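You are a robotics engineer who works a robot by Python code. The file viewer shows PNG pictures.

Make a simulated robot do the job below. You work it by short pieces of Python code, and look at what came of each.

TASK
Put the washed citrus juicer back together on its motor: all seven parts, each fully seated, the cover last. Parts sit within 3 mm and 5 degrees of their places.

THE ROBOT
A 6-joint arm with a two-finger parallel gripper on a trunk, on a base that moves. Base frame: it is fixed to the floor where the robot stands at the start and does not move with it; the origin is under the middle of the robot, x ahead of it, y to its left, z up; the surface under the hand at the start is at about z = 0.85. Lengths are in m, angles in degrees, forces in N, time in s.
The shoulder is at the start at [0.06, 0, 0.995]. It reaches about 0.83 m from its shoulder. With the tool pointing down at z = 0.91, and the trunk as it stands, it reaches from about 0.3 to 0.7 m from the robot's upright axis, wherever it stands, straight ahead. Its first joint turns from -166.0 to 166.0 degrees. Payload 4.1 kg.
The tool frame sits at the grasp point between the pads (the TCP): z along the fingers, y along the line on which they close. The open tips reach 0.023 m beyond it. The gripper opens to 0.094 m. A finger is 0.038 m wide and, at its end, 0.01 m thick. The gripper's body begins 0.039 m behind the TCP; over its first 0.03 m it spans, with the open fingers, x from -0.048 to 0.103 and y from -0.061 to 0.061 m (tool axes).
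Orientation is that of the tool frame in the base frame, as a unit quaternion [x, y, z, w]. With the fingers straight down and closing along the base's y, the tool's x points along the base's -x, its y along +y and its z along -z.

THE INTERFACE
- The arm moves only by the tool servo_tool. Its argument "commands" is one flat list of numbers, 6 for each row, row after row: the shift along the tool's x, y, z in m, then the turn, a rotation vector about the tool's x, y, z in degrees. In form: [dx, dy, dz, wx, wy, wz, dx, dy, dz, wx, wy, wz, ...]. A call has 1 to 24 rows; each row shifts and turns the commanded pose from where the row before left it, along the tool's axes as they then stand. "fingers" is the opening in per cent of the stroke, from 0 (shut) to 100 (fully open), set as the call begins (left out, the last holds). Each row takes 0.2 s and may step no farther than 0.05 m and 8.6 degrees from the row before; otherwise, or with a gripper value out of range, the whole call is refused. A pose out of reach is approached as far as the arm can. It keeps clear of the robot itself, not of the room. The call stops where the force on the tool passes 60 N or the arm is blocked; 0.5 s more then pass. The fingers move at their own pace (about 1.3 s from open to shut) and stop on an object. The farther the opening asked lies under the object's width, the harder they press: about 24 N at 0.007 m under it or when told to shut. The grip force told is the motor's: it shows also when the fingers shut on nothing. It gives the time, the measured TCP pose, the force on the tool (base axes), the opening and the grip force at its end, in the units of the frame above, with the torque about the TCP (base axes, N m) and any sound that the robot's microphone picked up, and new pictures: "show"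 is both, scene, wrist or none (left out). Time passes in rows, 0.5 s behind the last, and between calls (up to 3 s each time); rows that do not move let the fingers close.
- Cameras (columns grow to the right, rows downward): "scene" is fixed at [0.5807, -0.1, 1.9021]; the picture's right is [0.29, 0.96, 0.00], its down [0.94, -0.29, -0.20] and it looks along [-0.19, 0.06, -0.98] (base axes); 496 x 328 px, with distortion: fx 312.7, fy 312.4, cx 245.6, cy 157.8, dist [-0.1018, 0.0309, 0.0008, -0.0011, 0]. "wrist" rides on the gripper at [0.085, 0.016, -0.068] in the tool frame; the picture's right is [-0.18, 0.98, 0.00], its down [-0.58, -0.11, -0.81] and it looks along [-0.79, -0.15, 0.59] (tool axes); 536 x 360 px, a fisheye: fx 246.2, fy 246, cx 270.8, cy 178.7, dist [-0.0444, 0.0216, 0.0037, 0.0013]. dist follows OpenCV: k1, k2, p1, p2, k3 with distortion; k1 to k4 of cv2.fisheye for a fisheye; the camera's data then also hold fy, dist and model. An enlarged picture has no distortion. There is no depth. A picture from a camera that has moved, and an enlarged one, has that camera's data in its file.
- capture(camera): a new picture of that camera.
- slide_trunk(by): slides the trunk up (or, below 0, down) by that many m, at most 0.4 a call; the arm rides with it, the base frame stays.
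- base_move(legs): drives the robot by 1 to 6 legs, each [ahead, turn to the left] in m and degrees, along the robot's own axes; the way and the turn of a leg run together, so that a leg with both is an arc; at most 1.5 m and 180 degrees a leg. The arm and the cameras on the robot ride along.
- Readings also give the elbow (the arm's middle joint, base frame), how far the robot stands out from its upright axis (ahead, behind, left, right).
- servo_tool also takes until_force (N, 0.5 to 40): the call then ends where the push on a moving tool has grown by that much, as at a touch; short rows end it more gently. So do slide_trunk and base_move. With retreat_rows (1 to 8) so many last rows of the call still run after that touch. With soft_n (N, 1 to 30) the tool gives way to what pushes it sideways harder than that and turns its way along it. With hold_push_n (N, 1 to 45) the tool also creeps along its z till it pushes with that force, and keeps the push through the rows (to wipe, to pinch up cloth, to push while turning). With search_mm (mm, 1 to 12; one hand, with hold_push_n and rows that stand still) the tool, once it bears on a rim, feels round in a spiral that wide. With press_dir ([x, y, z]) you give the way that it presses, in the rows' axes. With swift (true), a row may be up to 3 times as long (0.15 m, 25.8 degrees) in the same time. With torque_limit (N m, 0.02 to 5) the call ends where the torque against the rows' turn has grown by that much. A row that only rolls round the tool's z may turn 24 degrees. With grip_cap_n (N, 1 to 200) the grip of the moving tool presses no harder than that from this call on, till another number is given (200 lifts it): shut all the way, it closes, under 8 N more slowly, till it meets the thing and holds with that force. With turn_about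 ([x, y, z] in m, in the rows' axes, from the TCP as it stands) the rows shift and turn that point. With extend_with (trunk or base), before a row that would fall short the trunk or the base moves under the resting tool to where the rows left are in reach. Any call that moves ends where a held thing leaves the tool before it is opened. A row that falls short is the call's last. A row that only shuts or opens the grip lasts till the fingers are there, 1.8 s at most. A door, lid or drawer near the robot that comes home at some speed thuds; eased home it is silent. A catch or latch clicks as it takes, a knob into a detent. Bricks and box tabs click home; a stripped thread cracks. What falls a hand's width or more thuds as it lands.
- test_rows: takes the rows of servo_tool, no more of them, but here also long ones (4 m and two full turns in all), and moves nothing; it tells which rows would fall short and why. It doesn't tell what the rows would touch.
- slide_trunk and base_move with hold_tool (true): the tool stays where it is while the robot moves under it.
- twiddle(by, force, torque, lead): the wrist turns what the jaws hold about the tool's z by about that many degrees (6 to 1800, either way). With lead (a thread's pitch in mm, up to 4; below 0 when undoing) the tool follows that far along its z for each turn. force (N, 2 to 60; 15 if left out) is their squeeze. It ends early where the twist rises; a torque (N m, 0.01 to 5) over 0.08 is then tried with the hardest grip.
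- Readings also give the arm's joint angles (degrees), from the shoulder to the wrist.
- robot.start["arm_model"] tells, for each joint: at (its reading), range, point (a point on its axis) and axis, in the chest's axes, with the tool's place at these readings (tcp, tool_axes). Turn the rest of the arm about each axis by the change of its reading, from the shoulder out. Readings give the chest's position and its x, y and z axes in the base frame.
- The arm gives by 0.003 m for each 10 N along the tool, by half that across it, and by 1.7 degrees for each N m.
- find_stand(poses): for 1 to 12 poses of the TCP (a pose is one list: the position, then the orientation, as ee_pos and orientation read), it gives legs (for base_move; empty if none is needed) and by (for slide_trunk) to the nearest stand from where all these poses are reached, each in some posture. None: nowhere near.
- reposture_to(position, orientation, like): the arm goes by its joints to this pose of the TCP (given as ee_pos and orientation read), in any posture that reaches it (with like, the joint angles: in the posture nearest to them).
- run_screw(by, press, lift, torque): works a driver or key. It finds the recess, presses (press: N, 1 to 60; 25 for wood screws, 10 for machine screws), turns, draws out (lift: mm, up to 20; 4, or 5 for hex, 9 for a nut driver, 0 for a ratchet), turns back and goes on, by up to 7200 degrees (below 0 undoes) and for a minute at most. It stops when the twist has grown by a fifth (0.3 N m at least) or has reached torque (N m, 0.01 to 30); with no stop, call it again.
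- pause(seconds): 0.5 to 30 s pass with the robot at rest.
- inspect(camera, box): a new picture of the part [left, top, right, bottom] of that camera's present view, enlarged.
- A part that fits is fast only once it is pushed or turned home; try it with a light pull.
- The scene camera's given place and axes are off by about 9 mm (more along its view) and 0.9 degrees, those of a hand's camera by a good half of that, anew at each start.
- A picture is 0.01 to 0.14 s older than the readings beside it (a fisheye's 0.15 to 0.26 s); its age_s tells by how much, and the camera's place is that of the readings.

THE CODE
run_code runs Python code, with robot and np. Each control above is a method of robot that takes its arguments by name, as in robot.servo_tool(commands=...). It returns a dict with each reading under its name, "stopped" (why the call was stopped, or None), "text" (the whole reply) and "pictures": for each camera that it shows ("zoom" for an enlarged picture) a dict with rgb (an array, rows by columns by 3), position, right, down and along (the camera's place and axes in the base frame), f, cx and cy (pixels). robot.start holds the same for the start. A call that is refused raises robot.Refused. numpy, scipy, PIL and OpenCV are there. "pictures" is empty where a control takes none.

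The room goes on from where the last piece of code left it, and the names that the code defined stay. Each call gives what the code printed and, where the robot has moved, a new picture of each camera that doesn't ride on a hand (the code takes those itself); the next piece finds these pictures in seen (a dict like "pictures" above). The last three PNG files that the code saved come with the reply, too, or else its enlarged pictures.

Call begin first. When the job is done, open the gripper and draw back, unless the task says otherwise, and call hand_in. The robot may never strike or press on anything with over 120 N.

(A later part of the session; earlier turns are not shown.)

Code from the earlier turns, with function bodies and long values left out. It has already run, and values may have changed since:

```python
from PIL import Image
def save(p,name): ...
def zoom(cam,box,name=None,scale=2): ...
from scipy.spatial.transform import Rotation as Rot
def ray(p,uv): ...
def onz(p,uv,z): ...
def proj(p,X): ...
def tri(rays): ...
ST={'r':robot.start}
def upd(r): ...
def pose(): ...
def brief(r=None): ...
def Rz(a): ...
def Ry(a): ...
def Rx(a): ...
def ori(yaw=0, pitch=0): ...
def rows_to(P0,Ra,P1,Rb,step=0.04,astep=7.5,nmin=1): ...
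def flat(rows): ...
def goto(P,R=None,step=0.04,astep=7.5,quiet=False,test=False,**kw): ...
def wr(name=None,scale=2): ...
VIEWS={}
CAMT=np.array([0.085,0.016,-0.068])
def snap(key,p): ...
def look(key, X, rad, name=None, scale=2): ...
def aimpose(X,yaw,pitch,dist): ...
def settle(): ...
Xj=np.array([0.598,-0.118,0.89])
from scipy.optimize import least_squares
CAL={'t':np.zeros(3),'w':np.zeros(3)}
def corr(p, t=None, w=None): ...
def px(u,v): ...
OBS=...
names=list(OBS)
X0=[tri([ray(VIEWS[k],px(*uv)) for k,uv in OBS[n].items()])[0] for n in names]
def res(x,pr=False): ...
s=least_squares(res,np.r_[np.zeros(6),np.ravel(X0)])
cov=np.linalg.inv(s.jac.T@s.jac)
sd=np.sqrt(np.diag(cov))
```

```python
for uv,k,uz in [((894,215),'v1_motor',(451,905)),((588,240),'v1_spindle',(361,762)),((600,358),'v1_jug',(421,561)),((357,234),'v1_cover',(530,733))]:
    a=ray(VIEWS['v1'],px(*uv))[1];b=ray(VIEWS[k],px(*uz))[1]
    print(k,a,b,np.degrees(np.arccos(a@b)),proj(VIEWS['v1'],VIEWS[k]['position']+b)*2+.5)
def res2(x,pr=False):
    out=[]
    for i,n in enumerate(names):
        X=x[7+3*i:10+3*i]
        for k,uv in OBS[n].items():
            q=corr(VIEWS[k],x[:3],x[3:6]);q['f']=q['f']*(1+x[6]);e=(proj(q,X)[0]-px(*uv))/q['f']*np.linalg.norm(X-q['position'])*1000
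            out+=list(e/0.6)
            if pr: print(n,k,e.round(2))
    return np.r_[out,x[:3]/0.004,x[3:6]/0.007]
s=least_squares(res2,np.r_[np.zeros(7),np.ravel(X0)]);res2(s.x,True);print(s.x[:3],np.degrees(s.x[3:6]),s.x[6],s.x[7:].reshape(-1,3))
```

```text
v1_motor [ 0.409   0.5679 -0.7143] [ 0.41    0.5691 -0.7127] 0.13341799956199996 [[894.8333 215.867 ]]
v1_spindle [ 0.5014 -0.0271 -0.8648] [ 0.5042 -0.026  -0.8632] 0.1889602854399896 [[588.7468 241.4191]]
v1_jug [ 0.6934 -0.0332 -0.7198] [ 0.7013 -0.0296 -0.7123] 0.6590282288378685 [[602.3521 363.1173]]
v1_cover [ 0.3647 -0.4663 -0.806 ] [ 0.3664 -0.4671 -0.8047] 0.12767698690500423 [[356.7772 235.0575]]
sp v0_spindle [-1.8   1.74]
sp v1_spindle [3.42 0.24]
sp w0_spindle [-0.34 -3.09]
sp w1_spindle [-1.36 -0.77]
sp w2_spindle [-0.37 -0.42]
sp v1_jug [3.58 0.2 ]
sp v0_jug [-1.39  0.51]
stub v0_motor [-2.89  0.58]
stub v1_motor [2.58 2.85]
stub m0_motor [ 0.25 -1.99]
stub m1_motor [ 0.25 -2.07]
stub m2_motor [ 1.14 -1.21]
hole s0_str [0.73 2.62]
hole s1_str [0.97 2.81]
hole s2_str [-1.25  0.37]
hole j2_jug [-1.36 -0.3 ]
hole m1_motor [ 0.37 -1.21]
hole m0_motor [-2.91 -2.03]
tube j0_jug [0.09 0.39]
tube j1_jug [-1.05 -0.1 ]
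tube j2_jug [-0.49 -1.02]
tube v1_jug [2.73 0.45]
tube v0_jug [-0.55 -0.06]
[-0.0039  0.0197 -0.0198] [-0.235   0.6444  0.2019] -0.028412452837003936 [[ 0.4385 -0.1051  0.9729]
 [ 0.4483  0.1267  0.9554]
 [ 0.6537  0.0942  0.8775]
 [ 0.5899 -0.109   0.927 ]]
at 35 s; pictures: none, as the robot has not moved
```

```python
def res3(x,pr=False,skip=()):
    out=[]
    for i,n in enumerate(names):
        X=x[6+3*i:9+3*i]
        for k,uv in OBS[n].items():
            if k.split('_')[0] in skip: continue
            q=corr(VIEWS[k],x[:3],x[3:6]);e=(proj(q,X)[0]-px(*uv))/q['f']*np.linalg.norm(X-q['position'])*1000
            out+=list(e/0.6)
            if pr: print(n,k,e.round(2))
    return np.r_[out,x[:3]/0.03,x[3:6]/0.1]
for skip in [(),('v1',),('v0',),('v0','v1')]:
    s=least_squares(res3,np.r_[np.zeros(6),np.ravel(X0)],kwargs={'skip':skip});print(skip,s.cost);print(s.x[:3],np.degrees(s.x[3:6]),s.x[6:].reshape(-1,3))
    if skip in [(),('v0','v1')]:res3(s.x,True,skip)
```

```text
() 159.25146841152983
[-0.0043  0.0306 -0.0354] [ 0.0082  0.7588 -0.0438] [[ 0.4384 -0.1054  0.9858]
 [ 0.4479  0.1267  0.9675]
 [ 0.6537  0.0943  0.8885]
 [ 0.5903 -0.1087  0.939 ]]
sp v0_spindle [-1.26  1.98]
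sp v1_spindle [ 3.   -0.84]
sp w0_spindle [-0.46 -2.64]
sp w1_spindle [-1.64 -0.16]
sp w2_spindle [-0.43  0.32]
sp v1_jug [ 3.16 -0.88]
sp v0_jug [-0.86  0.77]
stub v0_motor [-2.89  2.03]
stub v1_motor [2.63 1.87]
stub m0_motor [ 0.08 -2.04]
stub m1_motor [ 0.34 -2.27]
stub m2_motor [ 1.45 -1.1 ]
hole s0_str [0.79 2.32]
hole s1_str [1.22 2.44]
hole s2_str [-1.   -0.16]
hole j2_jug [-1.46  0.4 ]
hole m1_motor [-0.78 -1.53]
hole m0_motor [-2.41 -1.79]
tube j0_jug [0.45 0.29]
tube j1_jug [-0.64  0.2 ]
tube j2_jug [-0.65 -0.54]
tube v1_jug [2.83 0.17]
tube v0_jug [-1.37 -0.67]
('v1',) 14.118273547989244
[-0.0012 -0.0215  0.009 ] [ 0.2757  0.0572 -0.1981] [[ 0.4387 -0.1033  0.9214]
 [ 0.4489  0.1265  0.9043]
 [ 0.6547  0.0927  0.8214]
 [ 0.59   -0.1084  0.8745]]
('v0',) 82.84768542237101
[-0.0045  0.0444 -0.0423] [1.039  0.7058 0.4638] [[ 0.4387 -0.1059  0.999 ]
 [ 0.449   0.1258  0.9806]
 [ 0.6541  0.094   0.8969]
 [ 0.5898 -0.1091  0.9494]]
('v0', 'v1') 9.390892439838867
[-0.001  -0.0197  0.0075] [ 0.7815 -0.0054 -0.1667] [[ 0.4387 -0.1035  0.9211]
 [ 0.4492  0.1263  0.9036]
 [ 0.6548  0.0925  0.8191]
 [ 0.5898 -0.1084  0.8731]]
sp w0_spindle [-0.04 -0.28]
sp w1_spindle [0.07 0.51]
sp w2_spindle [-0.32 -0.23]
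stub m0_motor [ 0.36 -0.13]
stub m1_motor [-0.33  0.03]
stub m2_motor [0.32 0.09]
hole s0_str [-0.23 -0.55]
hole s1_str [0.23 1.45]
hole s2_str [-0.73 -0.5 ]
hole j2_jug [0.04 1.03]
hole m1_motor [-0.15 -0.74]
hole m0_motor [ 0.02 -0.66]
tube j0_jug [0.37 0.09]
tube j1_jug [-0.    0.05]
tube j2_jug [ 0.4  -0.15]
at 35 s; pictures: none, as the robot has not moved
```

```python
def settle(t=0.7):
    upd(robot.pause(seconds=t))
Xs=np.array([0.4387,-0.1035,0.945])
goto([0.48,-0.2,1.07],ori(70,0),quiet=True)
for i,(R,d) in enumerate([(ori(70,30),0.22),(ori(90,-28),0.25),(Rx(25)@ori(0,5),0.24)]):
    v=CAMT+d*np.array([-0.66,-0.126,0.738]);P=Xs-R@v
    print(P)
    if i==1: P[2]=max(P[2],1.02)
    goto(P,R,quiet=True);settle();brief()
    snap('p%d'%i,wr())
    look('p%d_spindle'%i,Xs-[0,0,0.04],0.07,'abc'[i]+'.png')
```

```text
[ 0.426  -0.1041  1.0568]
t 37.9 pos [ 0.4281 -0.1034  1.0578] z [-0.172 -0.474 -0.864] x [-0.295 -0.812  0.504] F [0.1, 0.0, -0.7] T [0.01, -0.02, -0.03] gap 0.0938 gf 0.0 stop None
    ['mean force: [0.11, -0.1, 0.03]']
[ 0.4232 -0.2288  1.0103]
t 40.8 pos [ 0.4215 -0.2303  1.0203] z [-0.001  0.468 -0.884] x [-0.002 -0.884 -0.468] F [-0.5, 1.2, -0.4] T [0.02, 0.0, 0.0] gap 0.0938 gf 0.1 stop None
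    ['mean force: [-0.19, -0.03, -0.33]']
[ 0.3751 -0.1392  1.0553]
t 44.5 pos [ 0.3757 -0.1387  1.0555] z [-0.092  0.422 -0.902] x [-0.996 -0.037  0.084] F [0.0, 0.2, 0.5] T [0.03, 0.0, 0.03] gap 0.0938 gf 0.0 stop None
    ['mean force: [0.06, -0.09, -0.1]']
at 44 s; pictures: scene, a.png, b.png, c.png
```

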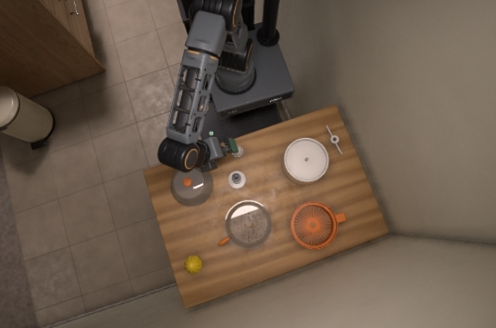

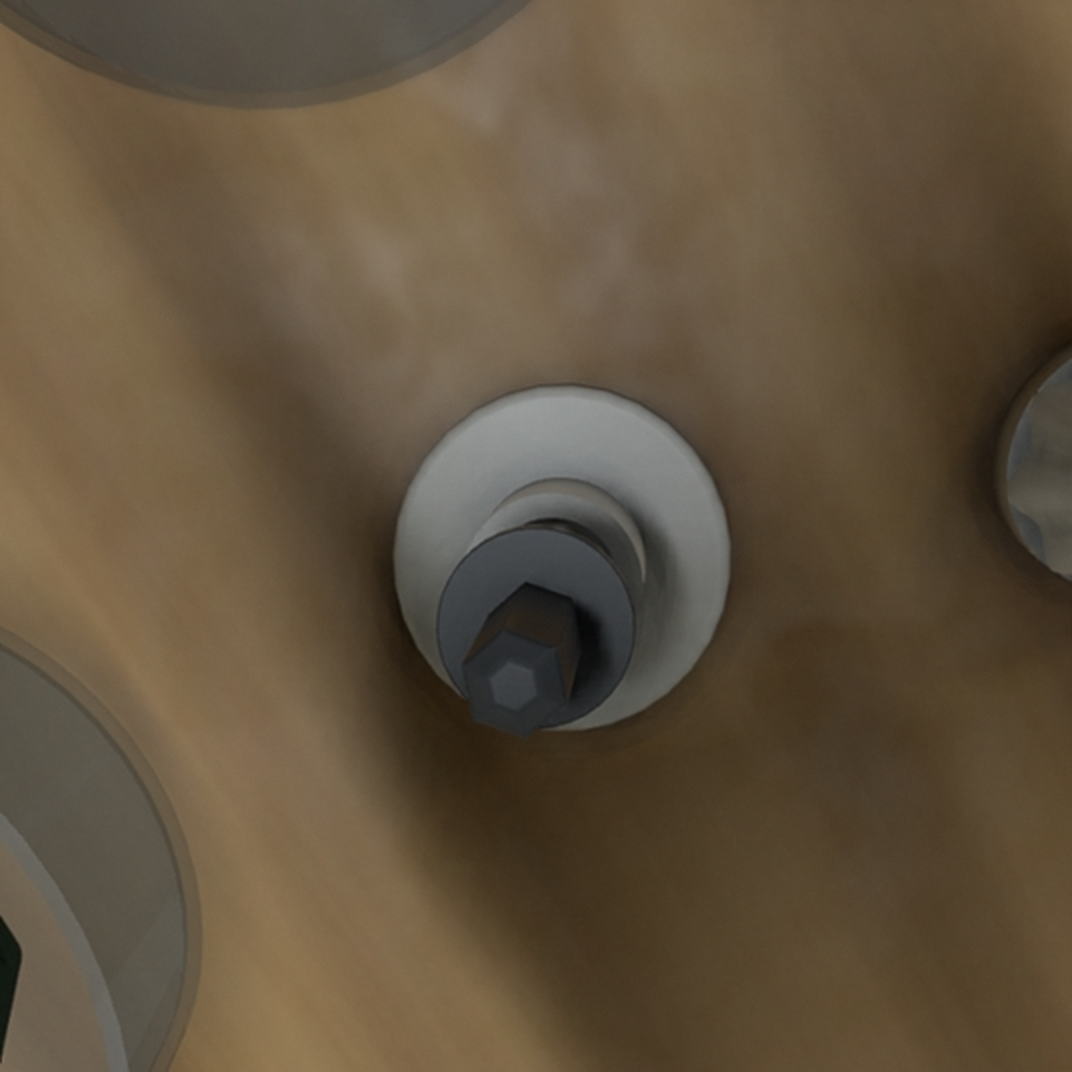

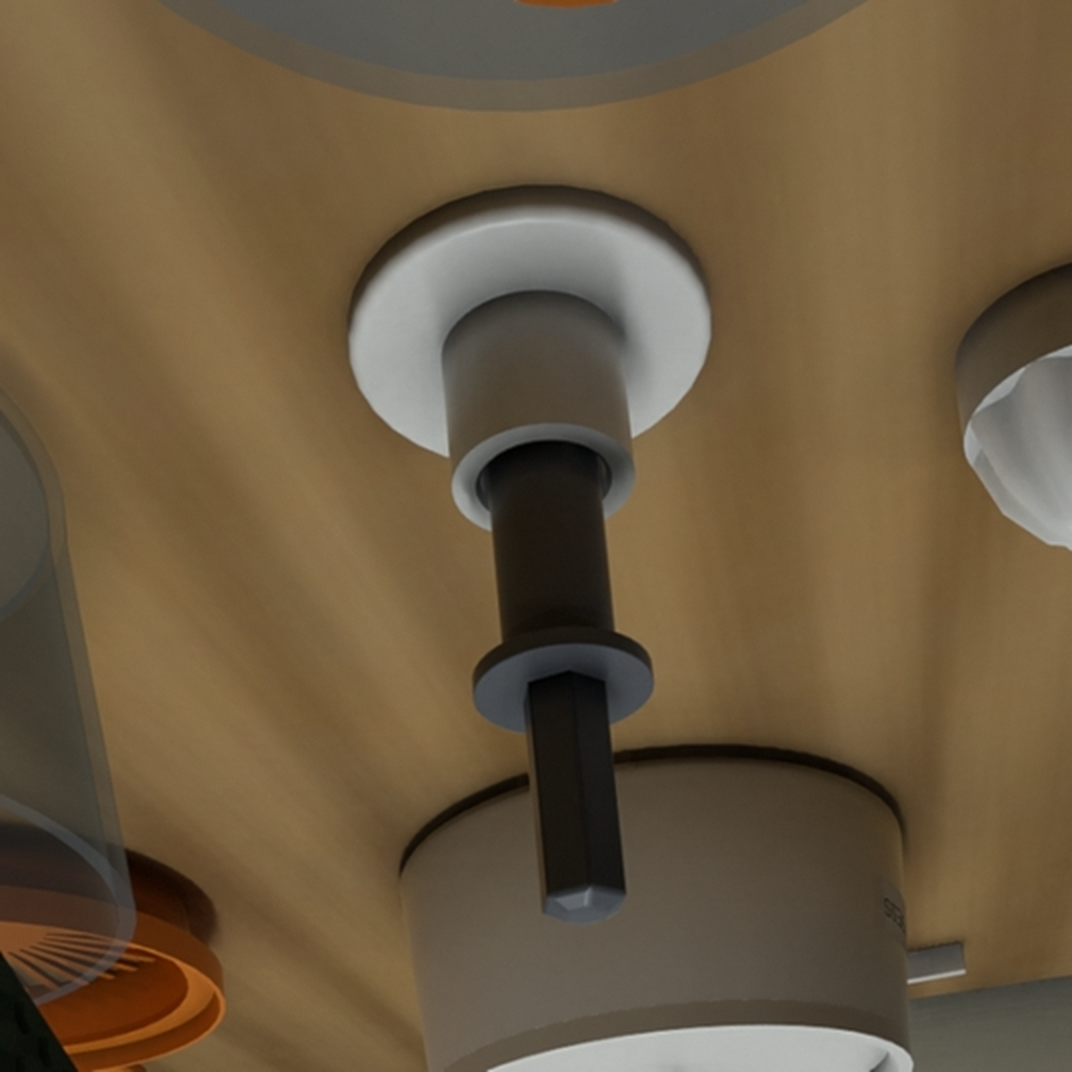

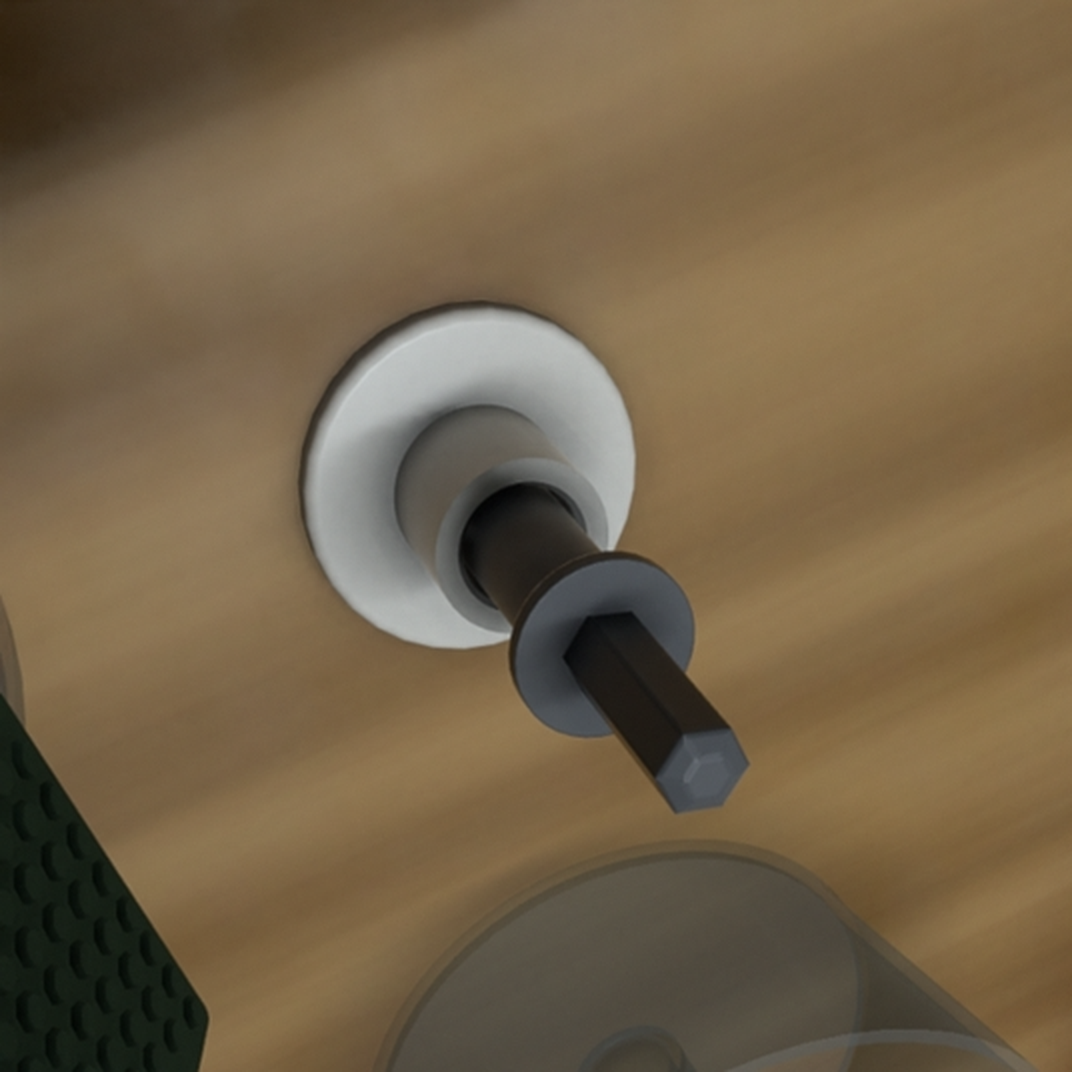

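```python
for n in OBS:
    for k in list(OBS[n]):
        if k.startswith('v1'): del OBS[n][k]
OBS['sp'].update({'p0_spindle':(514,685),'p1_spindle':(585,913),'p2_spindle':(708,776)})
OBS['collar']={'w0_spindle':(650,748),'w1_spindle':(595,651),'w2_spindle':(466,680),'p0_spindle':(536,627),'p1_spindle':(563,688),'p2_spindle':(604,648),'v0_spindle':(510,707)}
names=list(OBS)
X0=[tri([ray(VIEWS[k],px(*uv)) for k,uv in OBS[n].items()])[0] for n in names]
s=least_squares(res,np.r_[np.zeros(6),np.ravel(X0)]);res(s.x,True)
cov=np.linalg.inv(s.jac.T@s.jac);sd=np.sqrt(np.diag(cov))
print(s.x[:3],np.degrees(s.x[3:6]),sd[:3],np.degrees(sd[3:6]))
for i,n in enumerate(names): print(n,X0[i],s.x[6+3*i:9+3*i],sd[6+3*i:9+3*i])
CAL['t']=s.x[:3];CAL['w']=s.x[3:6]
```

```text
sp v0_spindle [-0.37  0.83]
sp w0_spindle [0.   0.32]
sp w1_spindle [0.91 0.9 ]
sp w2_spindle [-0.18 -0.47]
sp v0_jug [ 0.02 -0.37]
sp p0_spindle [ 0.05 -0.31]
sp p1_spindle [-0.26  0.07]
sp p2_spindle [-1.04 -1.05]
stub v0_motor [0.17 0.42]
stub m0_motor [ 0.31 -0.16]
stub m1_motor [-0.34 -0.22]
stub m2_motor [0.67 0.02]
hole s0_str [ 0.02 -0.3 ]
hole s1_str [0.22 1.42]
hole s2_str [-1.01 -0.5 ]
hole j2_jug [0.2  0.73]
hole m1_motor [-1.02 -0.99]
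hole m0_motor [ 1.03 -0.68]
tube j0_jug [0.51 0.03]
tube j1_jug [0.21 0.16]
tube j2_jug [ 0.37 -0.01]
tube v0_jug [-0.33 -0.27]
collar w0_spindle [-0.03  0.34]
collar w1_spindle [0.55 1.17]
collar w2_spindle [-0.25 -0.01]
collar p0_spindle [-0.03 -0.46]
collar p1_spindle [ 0.21 -0.06]
collar p2_spindle [-1.13 -1.01]
collar v0_spindle [0.45 0.28]
[-0.0016  0.0009 -0.0073] [ 0.1953  0.1311 -0.1751] [0.0005 0.0007 0.0007] [0.1206 0.0905 0.082 ]
sp [ 0.4404 -0.101   0.9505] [ 0.439  -0.1029  0.9501] [0.0003 0.0003 0.0006]
stub [0.4505 0.1266 0.9338] [0.449  0.1263 0.9326] [0.0004 0.0004 0.0008]
hole [0.655  0.0932 0.8512] [0.6546 0.0927 0.85  ] [0.0003 0.0003 0.0009]
tube [ 0.591  -0.1071  0.9043] [ 0.5901 -0.1083  0.9028] [0.0004 0.0004 0.0008]
collar [ 0.4397 -0.1017  0.9144] [ 0.4388 -0.1032  0.9126] [0.0003 0.0003 0.0006]
at 44 s; pictures: none, as the robot has not moved
```

```python
def V(k): return corr(VIEWS[k])
def fitc(obs,x0,fixxy=False,fixz=False):
    x0=np.array(x0,float)
    def full(x):
        y=x0.copy();y[free]=x;return y
    free=[i for i in range(4) if not((fixxy and i<2) or (fixz and i==2))]
    def f(x):
        y=full(x);out=[]
        for k,pts in obs.items():
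            q=V(k)
            for uv in pts:
                X=onz(q,px(*uv),y[2]);out.append((np.hypot(*(X[:2]-y[:2]))-y[3])*1000)
        return out
    s=least_squares(f,x0[free],x_scale=0.001);return full(s.x),np.sqrt(np.mean(s.fun**2)).round(2)
M=[0.449,0.1263]
print('motor rim outer',fitc({'m0_motor':[(154,635),(485,390),(817,640),(490,884)],'m1_motor':[(193,600),(535,340),(880,600),(535,865)],'m2_motor':[(261,635),(610,375),(935,615),(585,878)]},M+[.92,.07]))
print('motor rim inner',fitc({'m0_motor':[(174,635),(485,414),(797,640),(490,872)],'m1_motor':[(214,600),(535,367),(860,600),(535,855)],'m2_motor':[(280,635),(610,400),(915,615),(585,868)]},M+[.92,.07]))
print('motor floor',fitc({'m0_motor':[(191,625),(783,630),(490,851)],'m1_motor':[(231,590),(843,590),(535,830)],'m2_motor':[(296,625),(898,610),(585,843)]},M+[.92,.07]))
J=[0.5901,-0.1083]
print('jug top outer',fitc({'j0_jug':[(218,635),(505,435),(798,645),(515,849)],'j1_jug':[(281,640),(570,430),(860,630),(565,843)],'j2_jug':[(313,705),(595,500),(861,680),(570,876)]},J+[.93,.07]))
print('jug top inner',fitc({'j0_jug':[(230,635),(505,448),(786,645)],'j1_jug':[(293,640),(570,443),(848,630)],'j2_jug':[(324,705),(595,513),(850,680)]},J+[.93,.07],fixxy=True))
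print('jug floor inner',fitc({'j0_jug':[(309,470),(510,301),(717,470),(515,650)],'j1_jug':[(363,470),(570,297),(765,470),(565,643)],'j2_jug':[(383,520),(585,361),(770,515),(575,682)]},J+[.85,.06]))
print('jug tube',fitc({'j0_jug':[(463,623),(511,587),(560,623),(511,659)],'j1_jug':[(519,617),(567,581),(616,617),(567,654)]},J+[.9,.012]))
print('jug tube in',fitc({'j0_jug':[(470,623),(511,593),(552,623),(511,653)],'j1_jug':[(526,617),(567,587),(608,617),(567,647)]},J+[.9,.012]))
T=[0.6546,0.0927]
print('str lip outer',fitc({'s0_str':[(286,595),(605,336),(917,575),(590,838)],'s1_str':[(201,560),(525,299),(849,555),(525,823)],'s2_str':[(181,585),(505,347),(811,595),(495,844)]},T+[.88,.08]))
print('str flange inner',fitc({'s0_str':[(335,590),(605,376),(863,570),(590,798)],'s1_str':[(255,555),(525,339),(796,550),(525,779)],'s2_str':[(235,580),(505,385),(761,590),(495,803)]},T+[.87,.07]))
print('str flange outer',fitc({'s0_str':[(302,590),(897,570),(590,815)],'s1_str':[(220,555),(830,550),(525,799)],'s2_str':[(200,580),(793,590),(495,821)]},T+[.87,.07],fixxy=True))
print('str floor',fitc({'s0_str':[(357,575),(840,555),(590,746)],'s1_str':[(281,550),(772,545),(525,728)],'s2_str':[(263,580),(742,585),(502,751)]},T+[.85,.06],fixxy=True))
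print('str hole',fitc({'s0_str':[(562,579),(597,550),(632,579),(597,608)],'s1_str':[(491,553),(527,524),(563,553),(527,583)],'s2_str':[(468,584),(502,557),(537,584),(502,613)]},T+[.85,.009]))
SP=[0.4389,-0.103]
print('collar',fitc({'w1_spindle':[(470,651),(595,557),(720,651)],'p0_spindle':[(437,627),(536,527),(635,627)],'p1_spindle':[(473,688),(563,644),(653,684)]},SP+[.912,.012]))
print('stand disc',fitc({'w1_spindle':[(363,330),(590,141),(815,325)],'p0_spindle':[(394,556),(562,385),(731,556),(562,731)],'p1_spindle':[(349,335),(530,215),(712,320)]},SP+[.852,.027]))
print('stand top',fitc({'w1_spindle':[(471,460),(590,354),(710,455)],'p1_spindle':[(451,485),(543,424),(636,478)],'w0_spindle':[(526,560),(641,462),(756,555)]},SP+[.872,.013]))
```

```text
motor rim outer (array([0.4493, 0.1264, 0.9248, 0.0706]), np.float64(0.34))
motor rim inner (array([0.4493, 0.1266, 0.9245, 0.0664]), np.float64(0.54))
motor floor (array([0.4492, 0.1262, 0.9179, 0.0645]), np.float64(0.36))
jug top outer (array([ 0.59  , -0.1082,  0.928 ,  0.0728]), np.float64(0.31))
jug top inner (array([ 0.5901, -0.1083,  0.9279,  0.0699]), np.float64(0.38))
jug floor inner (array([ 0.59  , -0.1085,  0.8502,  0.0611]), np.float64(0.42))
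jug tube (array([ 0.5898, -0.1082,  0.9035,  0.0132]), np.float64(0.11))
jug tube in (array([ 0.5897, -0.1083,  0.9033,  0.0111]), np.float64(0.15))
str lip outer (array([0.6548, 0.0928, 0.8769, 0.0758]), np.float64(0.74))
str flange inner (array([0.6548, 0.0929, 0.8698, 0.0649]), np.float64(0.95))
str flange outer (array([0.6546, 0.0927, 0.8702, 0.0728]), np.float64(0.8))
str floor (array([0.6546, 0.0927, 0.8503, 0.0628]), np.float64(0.89))
str hole (array([0.6547, 0.0929, 0.8501, 0.0092]), np.float64(0.83))
collar (array([ 0.4388, -0.1033,  0.9131,  0.0144]), np.float64(0.5))
stand disc (array([ 0.439 , -0.1033,  0.8542,  0.0298]), np.float64(0.44))
stand top (array([ 0.4387, -0.1035,  0.8771,  0.015 ]), np.float64(0.54))
at 44 s; pictures: none, as the robot has not moved
```

```python
def view(key,X,yaw,pitch,d,rad,name=None,zmin=1.0,R=None):
    R=ori(yaw,pitch) if R is None else R
    P=np.array(X)-R@(CAMT+d*np.array([-0.66,-0.126,0.738]));P[2]=max(P[2],zmin)
    goto(P,R,quiet=True);settle();brief()
    snap(key+'_full',wr())
    return look(key,X,rad,name)
Xc=np.array([0.347,-0.075,0.865])
view('c0',Xc,80,0,0.27,0.035,'a.png',zmin=1.02)
look('c0_cover',[0.415,-0.25,0.9],0.11)
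view('c1',Xc,-80,0,0.25,0.035,'b.png',zmin=1.0)
view('k0',[0.415,-0.25,0.91],-70,0,0.28,0.11,'c.png',zmin=1.03)
```

```text
t 47.8 pos [ 0.3128 -0.1625  1.0195] z [ 0.003 -0.    -1.   ] x [-0.176 -0.984 -0.   ] F [0.1, 1.1, 0.5] T [-0.02, 0.02, -0.01] gap 0.0938 gf 0.0 stop None
    ['mean force: [-0.35, -0.1, -0.16]']
t 53.3 pos [0.3476 0.0053 1.0002] z [-0.     0.003 -1.   ] x [-0.176  0.984  0.003] F [0.4, 0.3, 0.6] T [0.0, 0.02, 0.02] gap 0.0938 gf 0.1 stop None
    ['mean force: [-0.08, -0.21, 0.48]']
t 55.4 pos [ 0.3985 -0.1488  1.0453] z [-0.002  0.001 -1.   ] x [-0.336  0.942  0.002] F [0.0, -0.3, 0.9] T [-0.02, 0.03, -0.02] gap 0.0938 gf 0.1 stop None
    ['mean force: [0.35, -0.02, -0.24]']
at 55 s; pictures: scene, a.png, b.png, c.png
```

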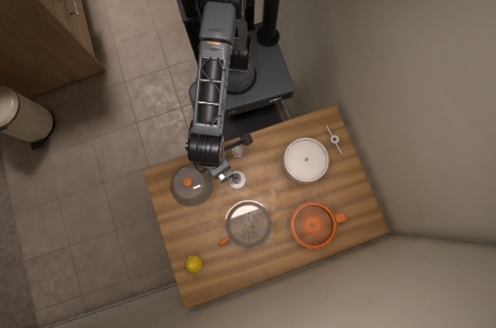

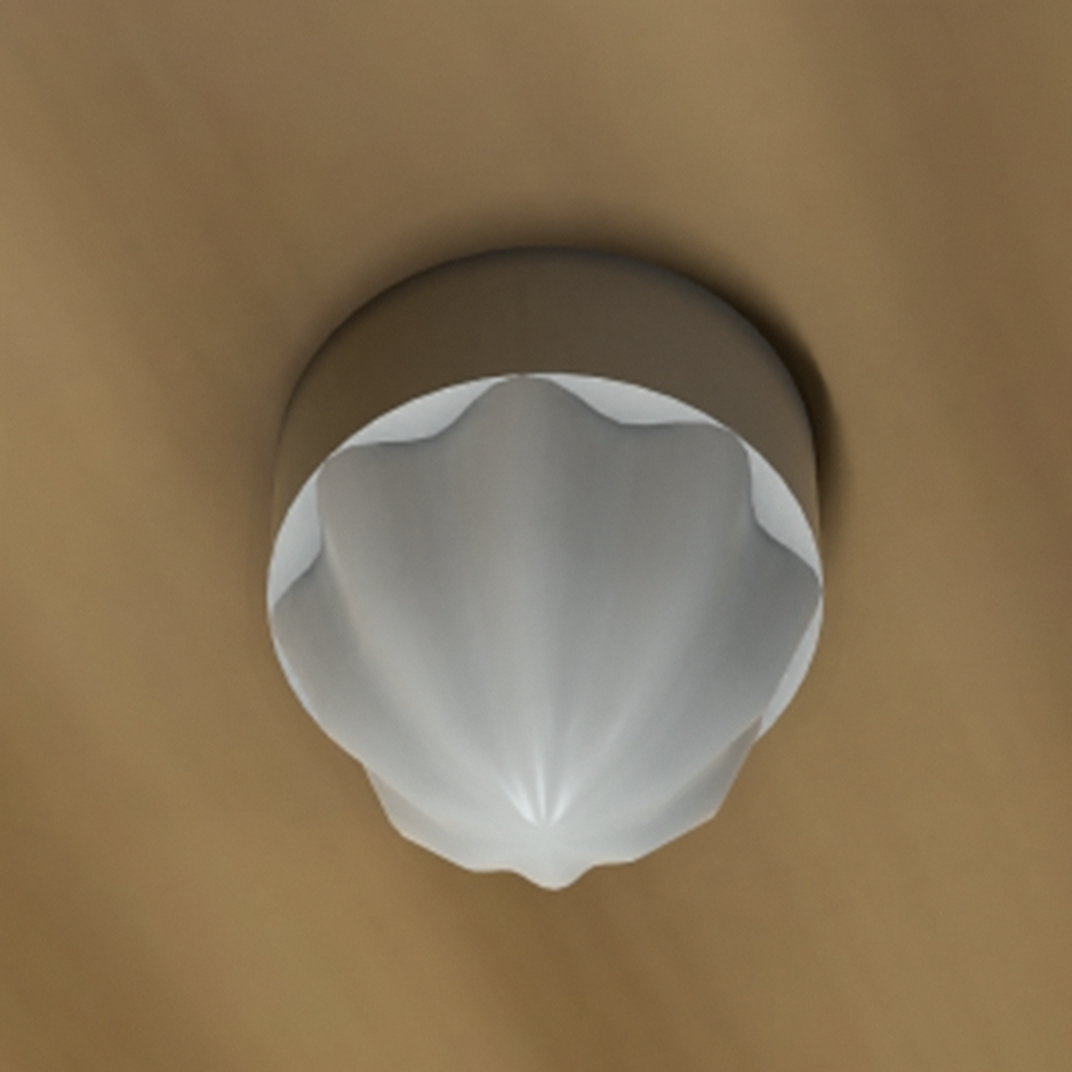

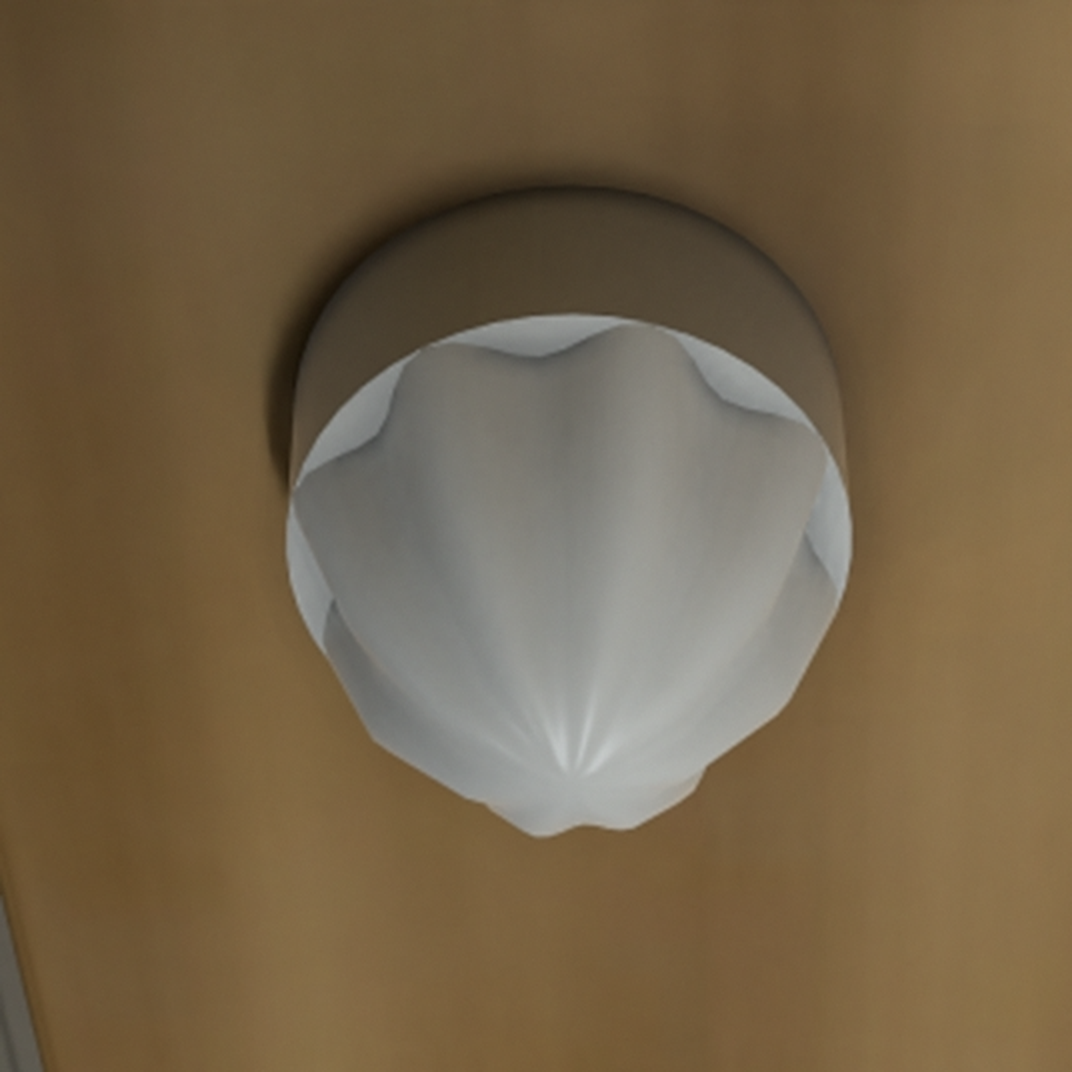

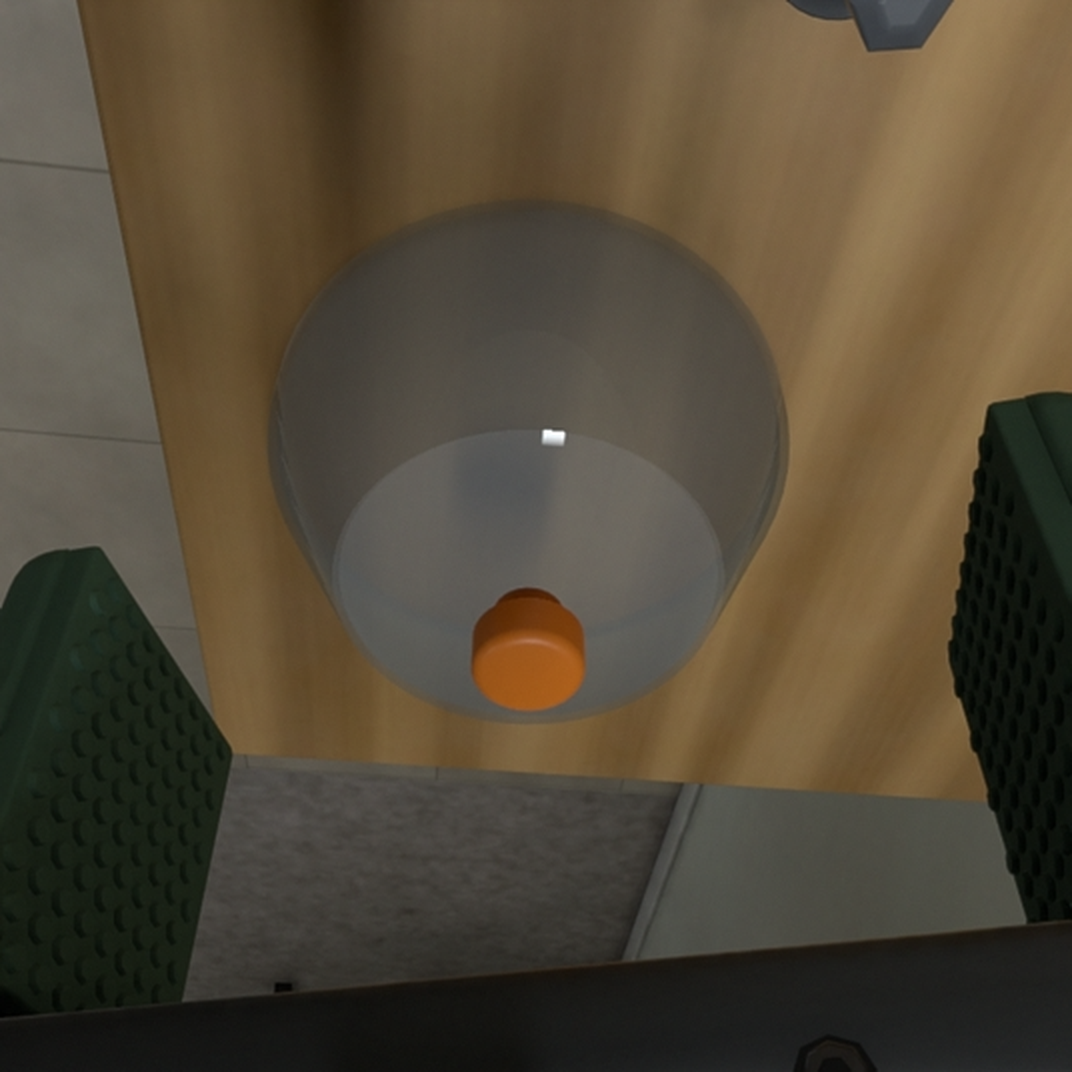

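```python
view('k1',[0.415,-0.25,0.91],20,0,0.28,0.11,'a.png',zmin=1.03)
Xb=np.array([0.662,-0.312,0.87])
view('b0',Xb,10,0,0.26,0.05,'b.png',zmin=1.02)
view('b1',Xb,-65,0,0.26,0.05,'c.png',zmin=1.02)
```

```text
t 59.1 pos [ 0.3142 -0.2665  1.0517] z [ 0.003 -0.004 -1.   ] x [-0.939 -0.344 -0.001] F [-1.8, -0.7, -0.3] T [-0.02, -0.01, 0.05] gap 0.0938 gf 0.1 stop None
    ['mean force: [-0.06, -0.18, 0.44]']
t 62.0 pos [ 0.5769 -0.3117  1.0203] z [-0.     0.004 -1.   ] x [-0.985 -0.173 -0.   ] F [-0.4, 0.2, 0.5] T [-0.03, 0.04, 0.01] gap 0.0938 gf 0.1 stop None
    ['mean force: [0.14, -0.06, -0.42]']
t 65.2 pos [ 0.6394 -0.2235  1.0206] z [-0.003 -0.005 -1.   ] x [-0.423  0.906 -0.003] F [-0.6, 0.5, 0.7] T [0.02, -0.01, 0.02] gap 0.0938 gf 0.1 stop None
    ['mean force: [-0.14, -0.16, -0.14]']
at 65 s; pictures: scene, a.png, b.png, c.png
```

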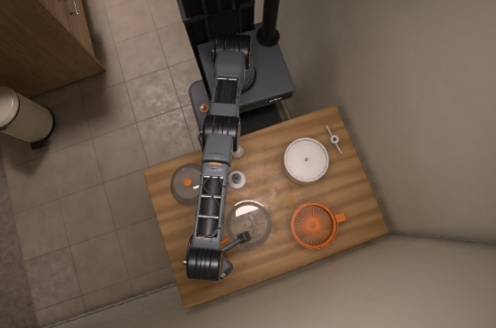

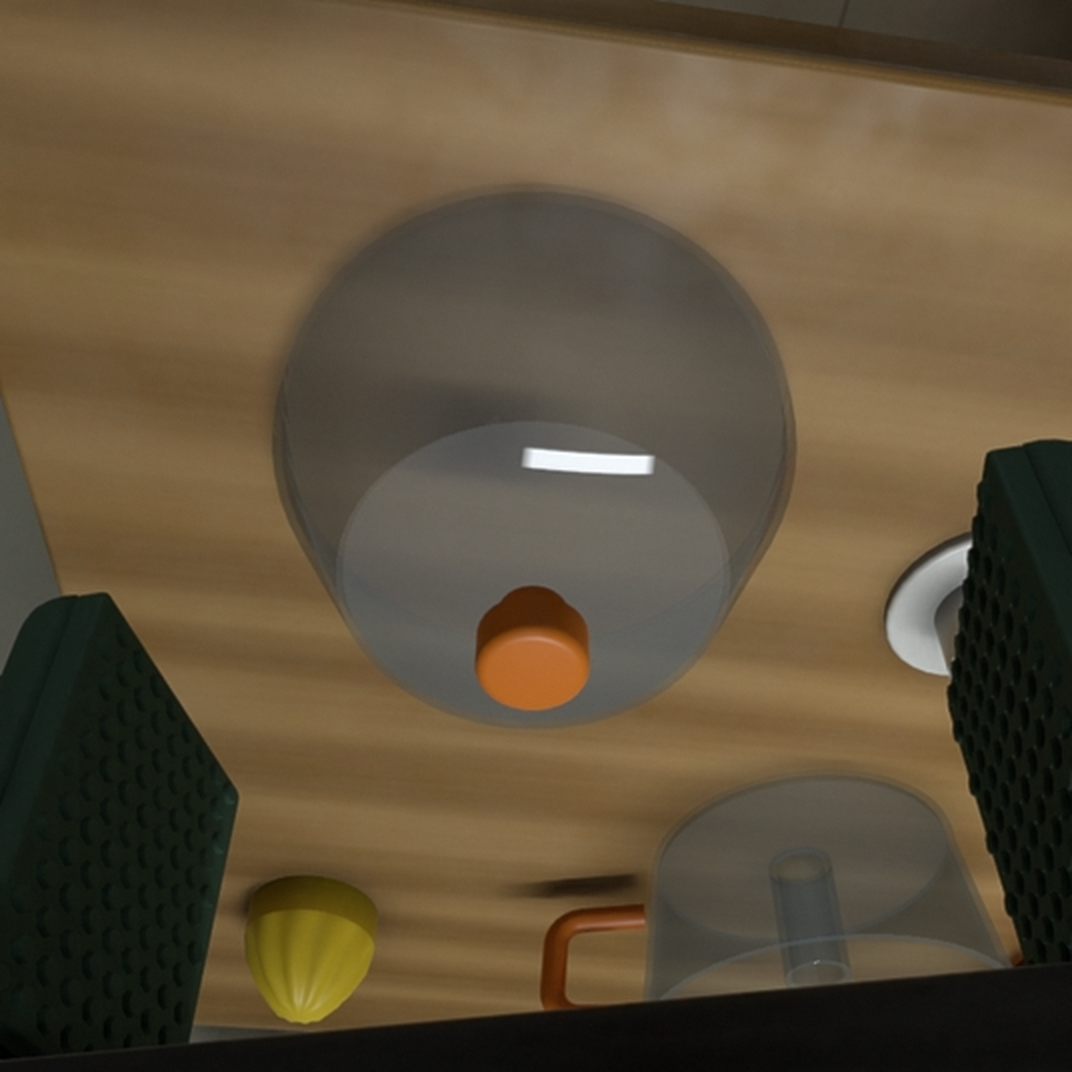

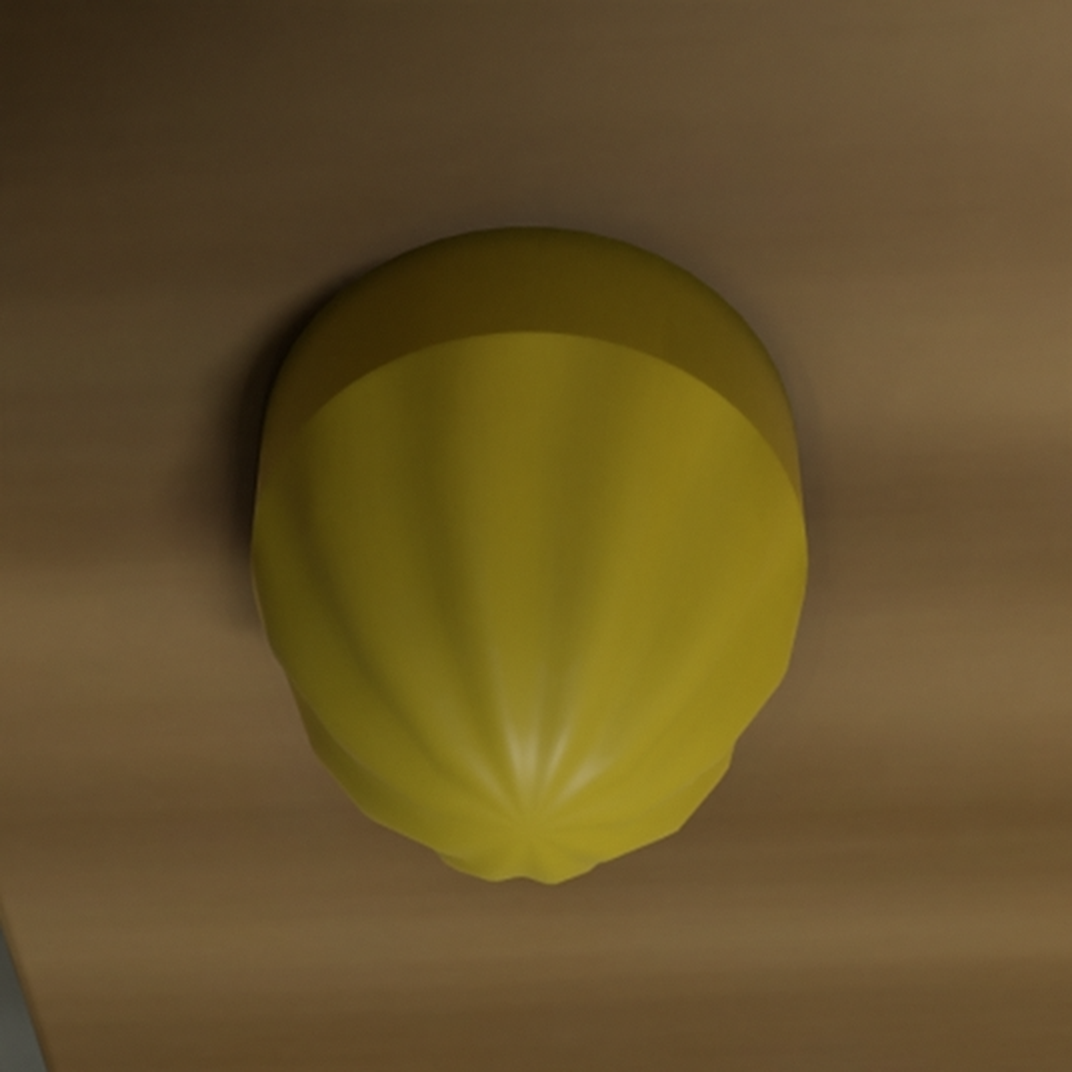

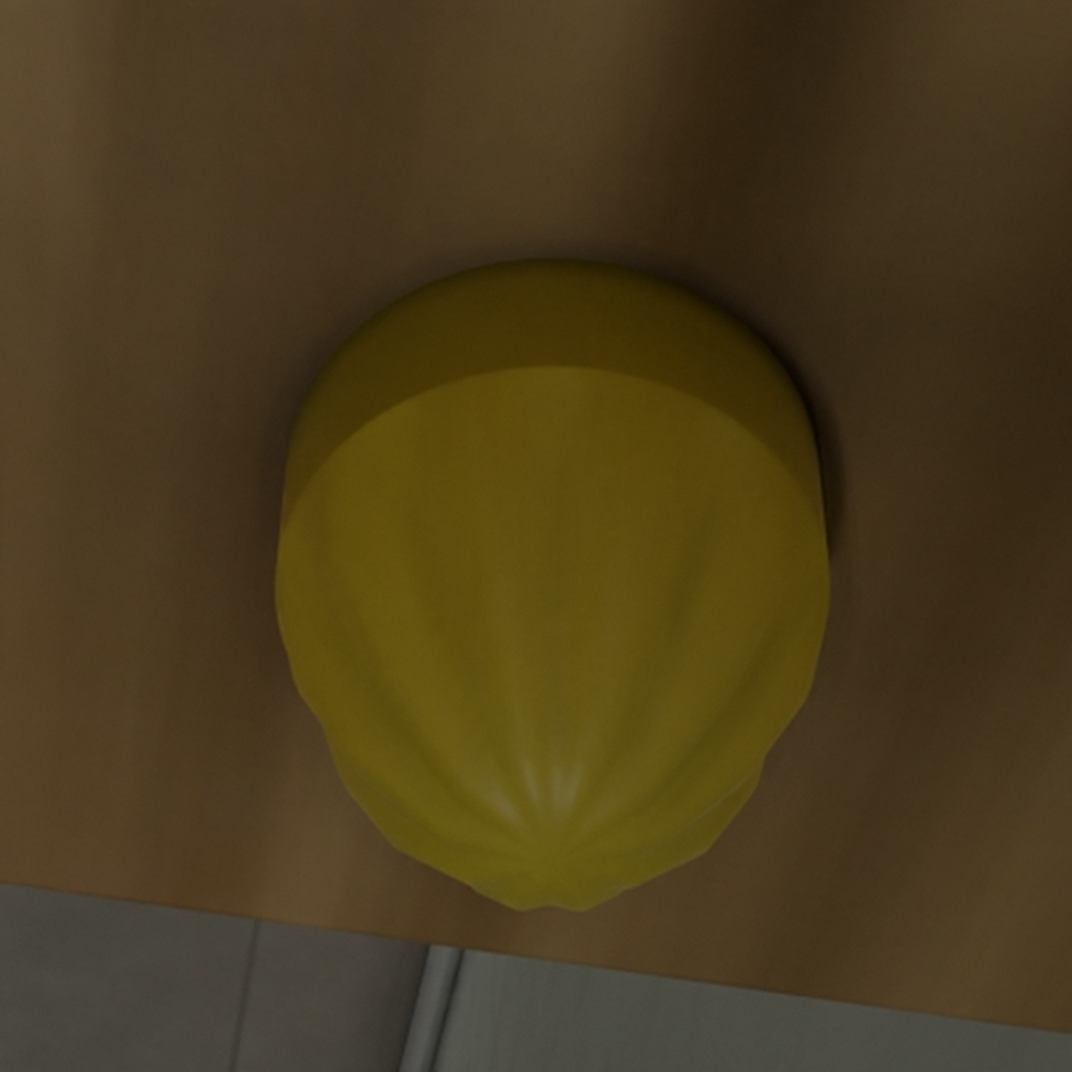

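```python
def T3(o): 
    X,e=tri([ray(V(k),px(*uv)) for k,uv in o.items()]);return X,np.round(np.array(e)*1000,2)
print('small tip',T3({'c0':(546,835),'c1':(573,785)}))
print('small skirt top',fitc({'c0':[(268,605),(545,373),(824,595),(360,432),(730,428)],'c1':[(286,540),(568,314),(853,535),(430,346),(780,392)]},[.347,-.075,.862,.02]))
print('small skirt bot',fitc({'c0':[(545,246),(350,318),(740,315)],'c1':[(570,187),(370,261),(770,263)]},[.347,-.075,.85,.02]))
print('big tip',T3({'b0':(531,830),'b1':(552,860)}))
print('big skirt top',fitc({'b0':[(252,560),(530,331),(808,560),(340,394),(720,391)],'b1':[(275,590),(552,365),(830,590),(360,430),(745,428)]},[.66,-.312,.865,.03]))
print('big skirt bot',fitc({'b0':[(530,227),(340,292),(720,292)],'b1':[(552,258),(360,328),(745,326)]},[.66,-.312,.85,.03]))
print('knob top',fitc({'k0':[(472,665),(528,710),(585,665)],'k1':[(476,665),(532,711),(589,665)]},[.415,-.25,.94,.014]))
print('cover top',fitc({'k0':[(333,575),(528,429),(724,575),(528,724)],'k1':[(337,575),(532,421),(729,575),(532,728)]},[.415,-.25,.92,.05]))
print('cover bot',fitc({'k0':[(268,430),(528,198),(790,435)],'k1':[(273,430),(535,184),(797,435)]},[.415,-.25,.85,.07]))
goto([0.5,-0.05,1.06],ori(0,0),quiet=True)
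Xp=np.array([0.405,0.262,0.86])
view('d0',Xp,75,15,0.24,0.07,'a.png',zmin=1.02)
view('d1',Xp,20,0,0.24,0.07,'b.png',zmin=1.0)
Image.fromarray(VIEWS['d1_full']['rgb']).resize((1072,720),Image.LANCZOS).save('c.png')
```

```text
small tip (array([ 0.3482, -0.073 ,  0.8874]), array([0.48, 0.48]))
small skirt top (array([ 0.3482, -0.073 ,  0.8638,  0.0199]), np.float64(0.44))
small skirt bot (array([ 0.3482, -0.073 ,  0.8491,  0.0197]), np.float64(0.35))
big tip (array([ 0.6624, -0.3147,  0.9042]), array([0.85, 0.85]))
big skirt top (array([ 0.6624, -0.315 ,  0.8665,  0.029 ]), np.float64(0.76))
big skirt bot (array([ 0.6621, -0.3156,  0.85  ,  0.0297]), np.float64(0.77))
knob top (array([ 0.4121, -0.253 ,  0.9319,  0.0139]), np.float64(0.56))
cover top (array([ 0.4121, -0.2531,  0.9051,  0.05  ]), np.float64(0.5))
cover bot (array([ 0.4118, -0.2535,  0.8484,  0.0741]), np.float64(0.24))
t 71.2 pos [0.3809 0.2252 1.0213] z [-0.064 -0.243 -0.968] x [-0.255 -0.934  0.252] F [0.1, 0.1, 0.9] T [0.01, -0.02, 0.0] gap 0.0938 gf 0.0 stop None
    ['mean force: [0.31, -0.16, -0.04]']
t 73.9 pos [0.3297 0.2486 0.998 ] z [-0.004 -0.003 -1.   ] x [-0.939 -0.344  0.004] F [-0.5, -0.6, -1.2] T [-0.01, 0.02, -0.01] gap 0.0938 gf 0.1 stop None
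    ['mean force: [0.22, 0.19, -0.12]']
at 74 s; pictures: scene, a.png, b.png, c.png
```

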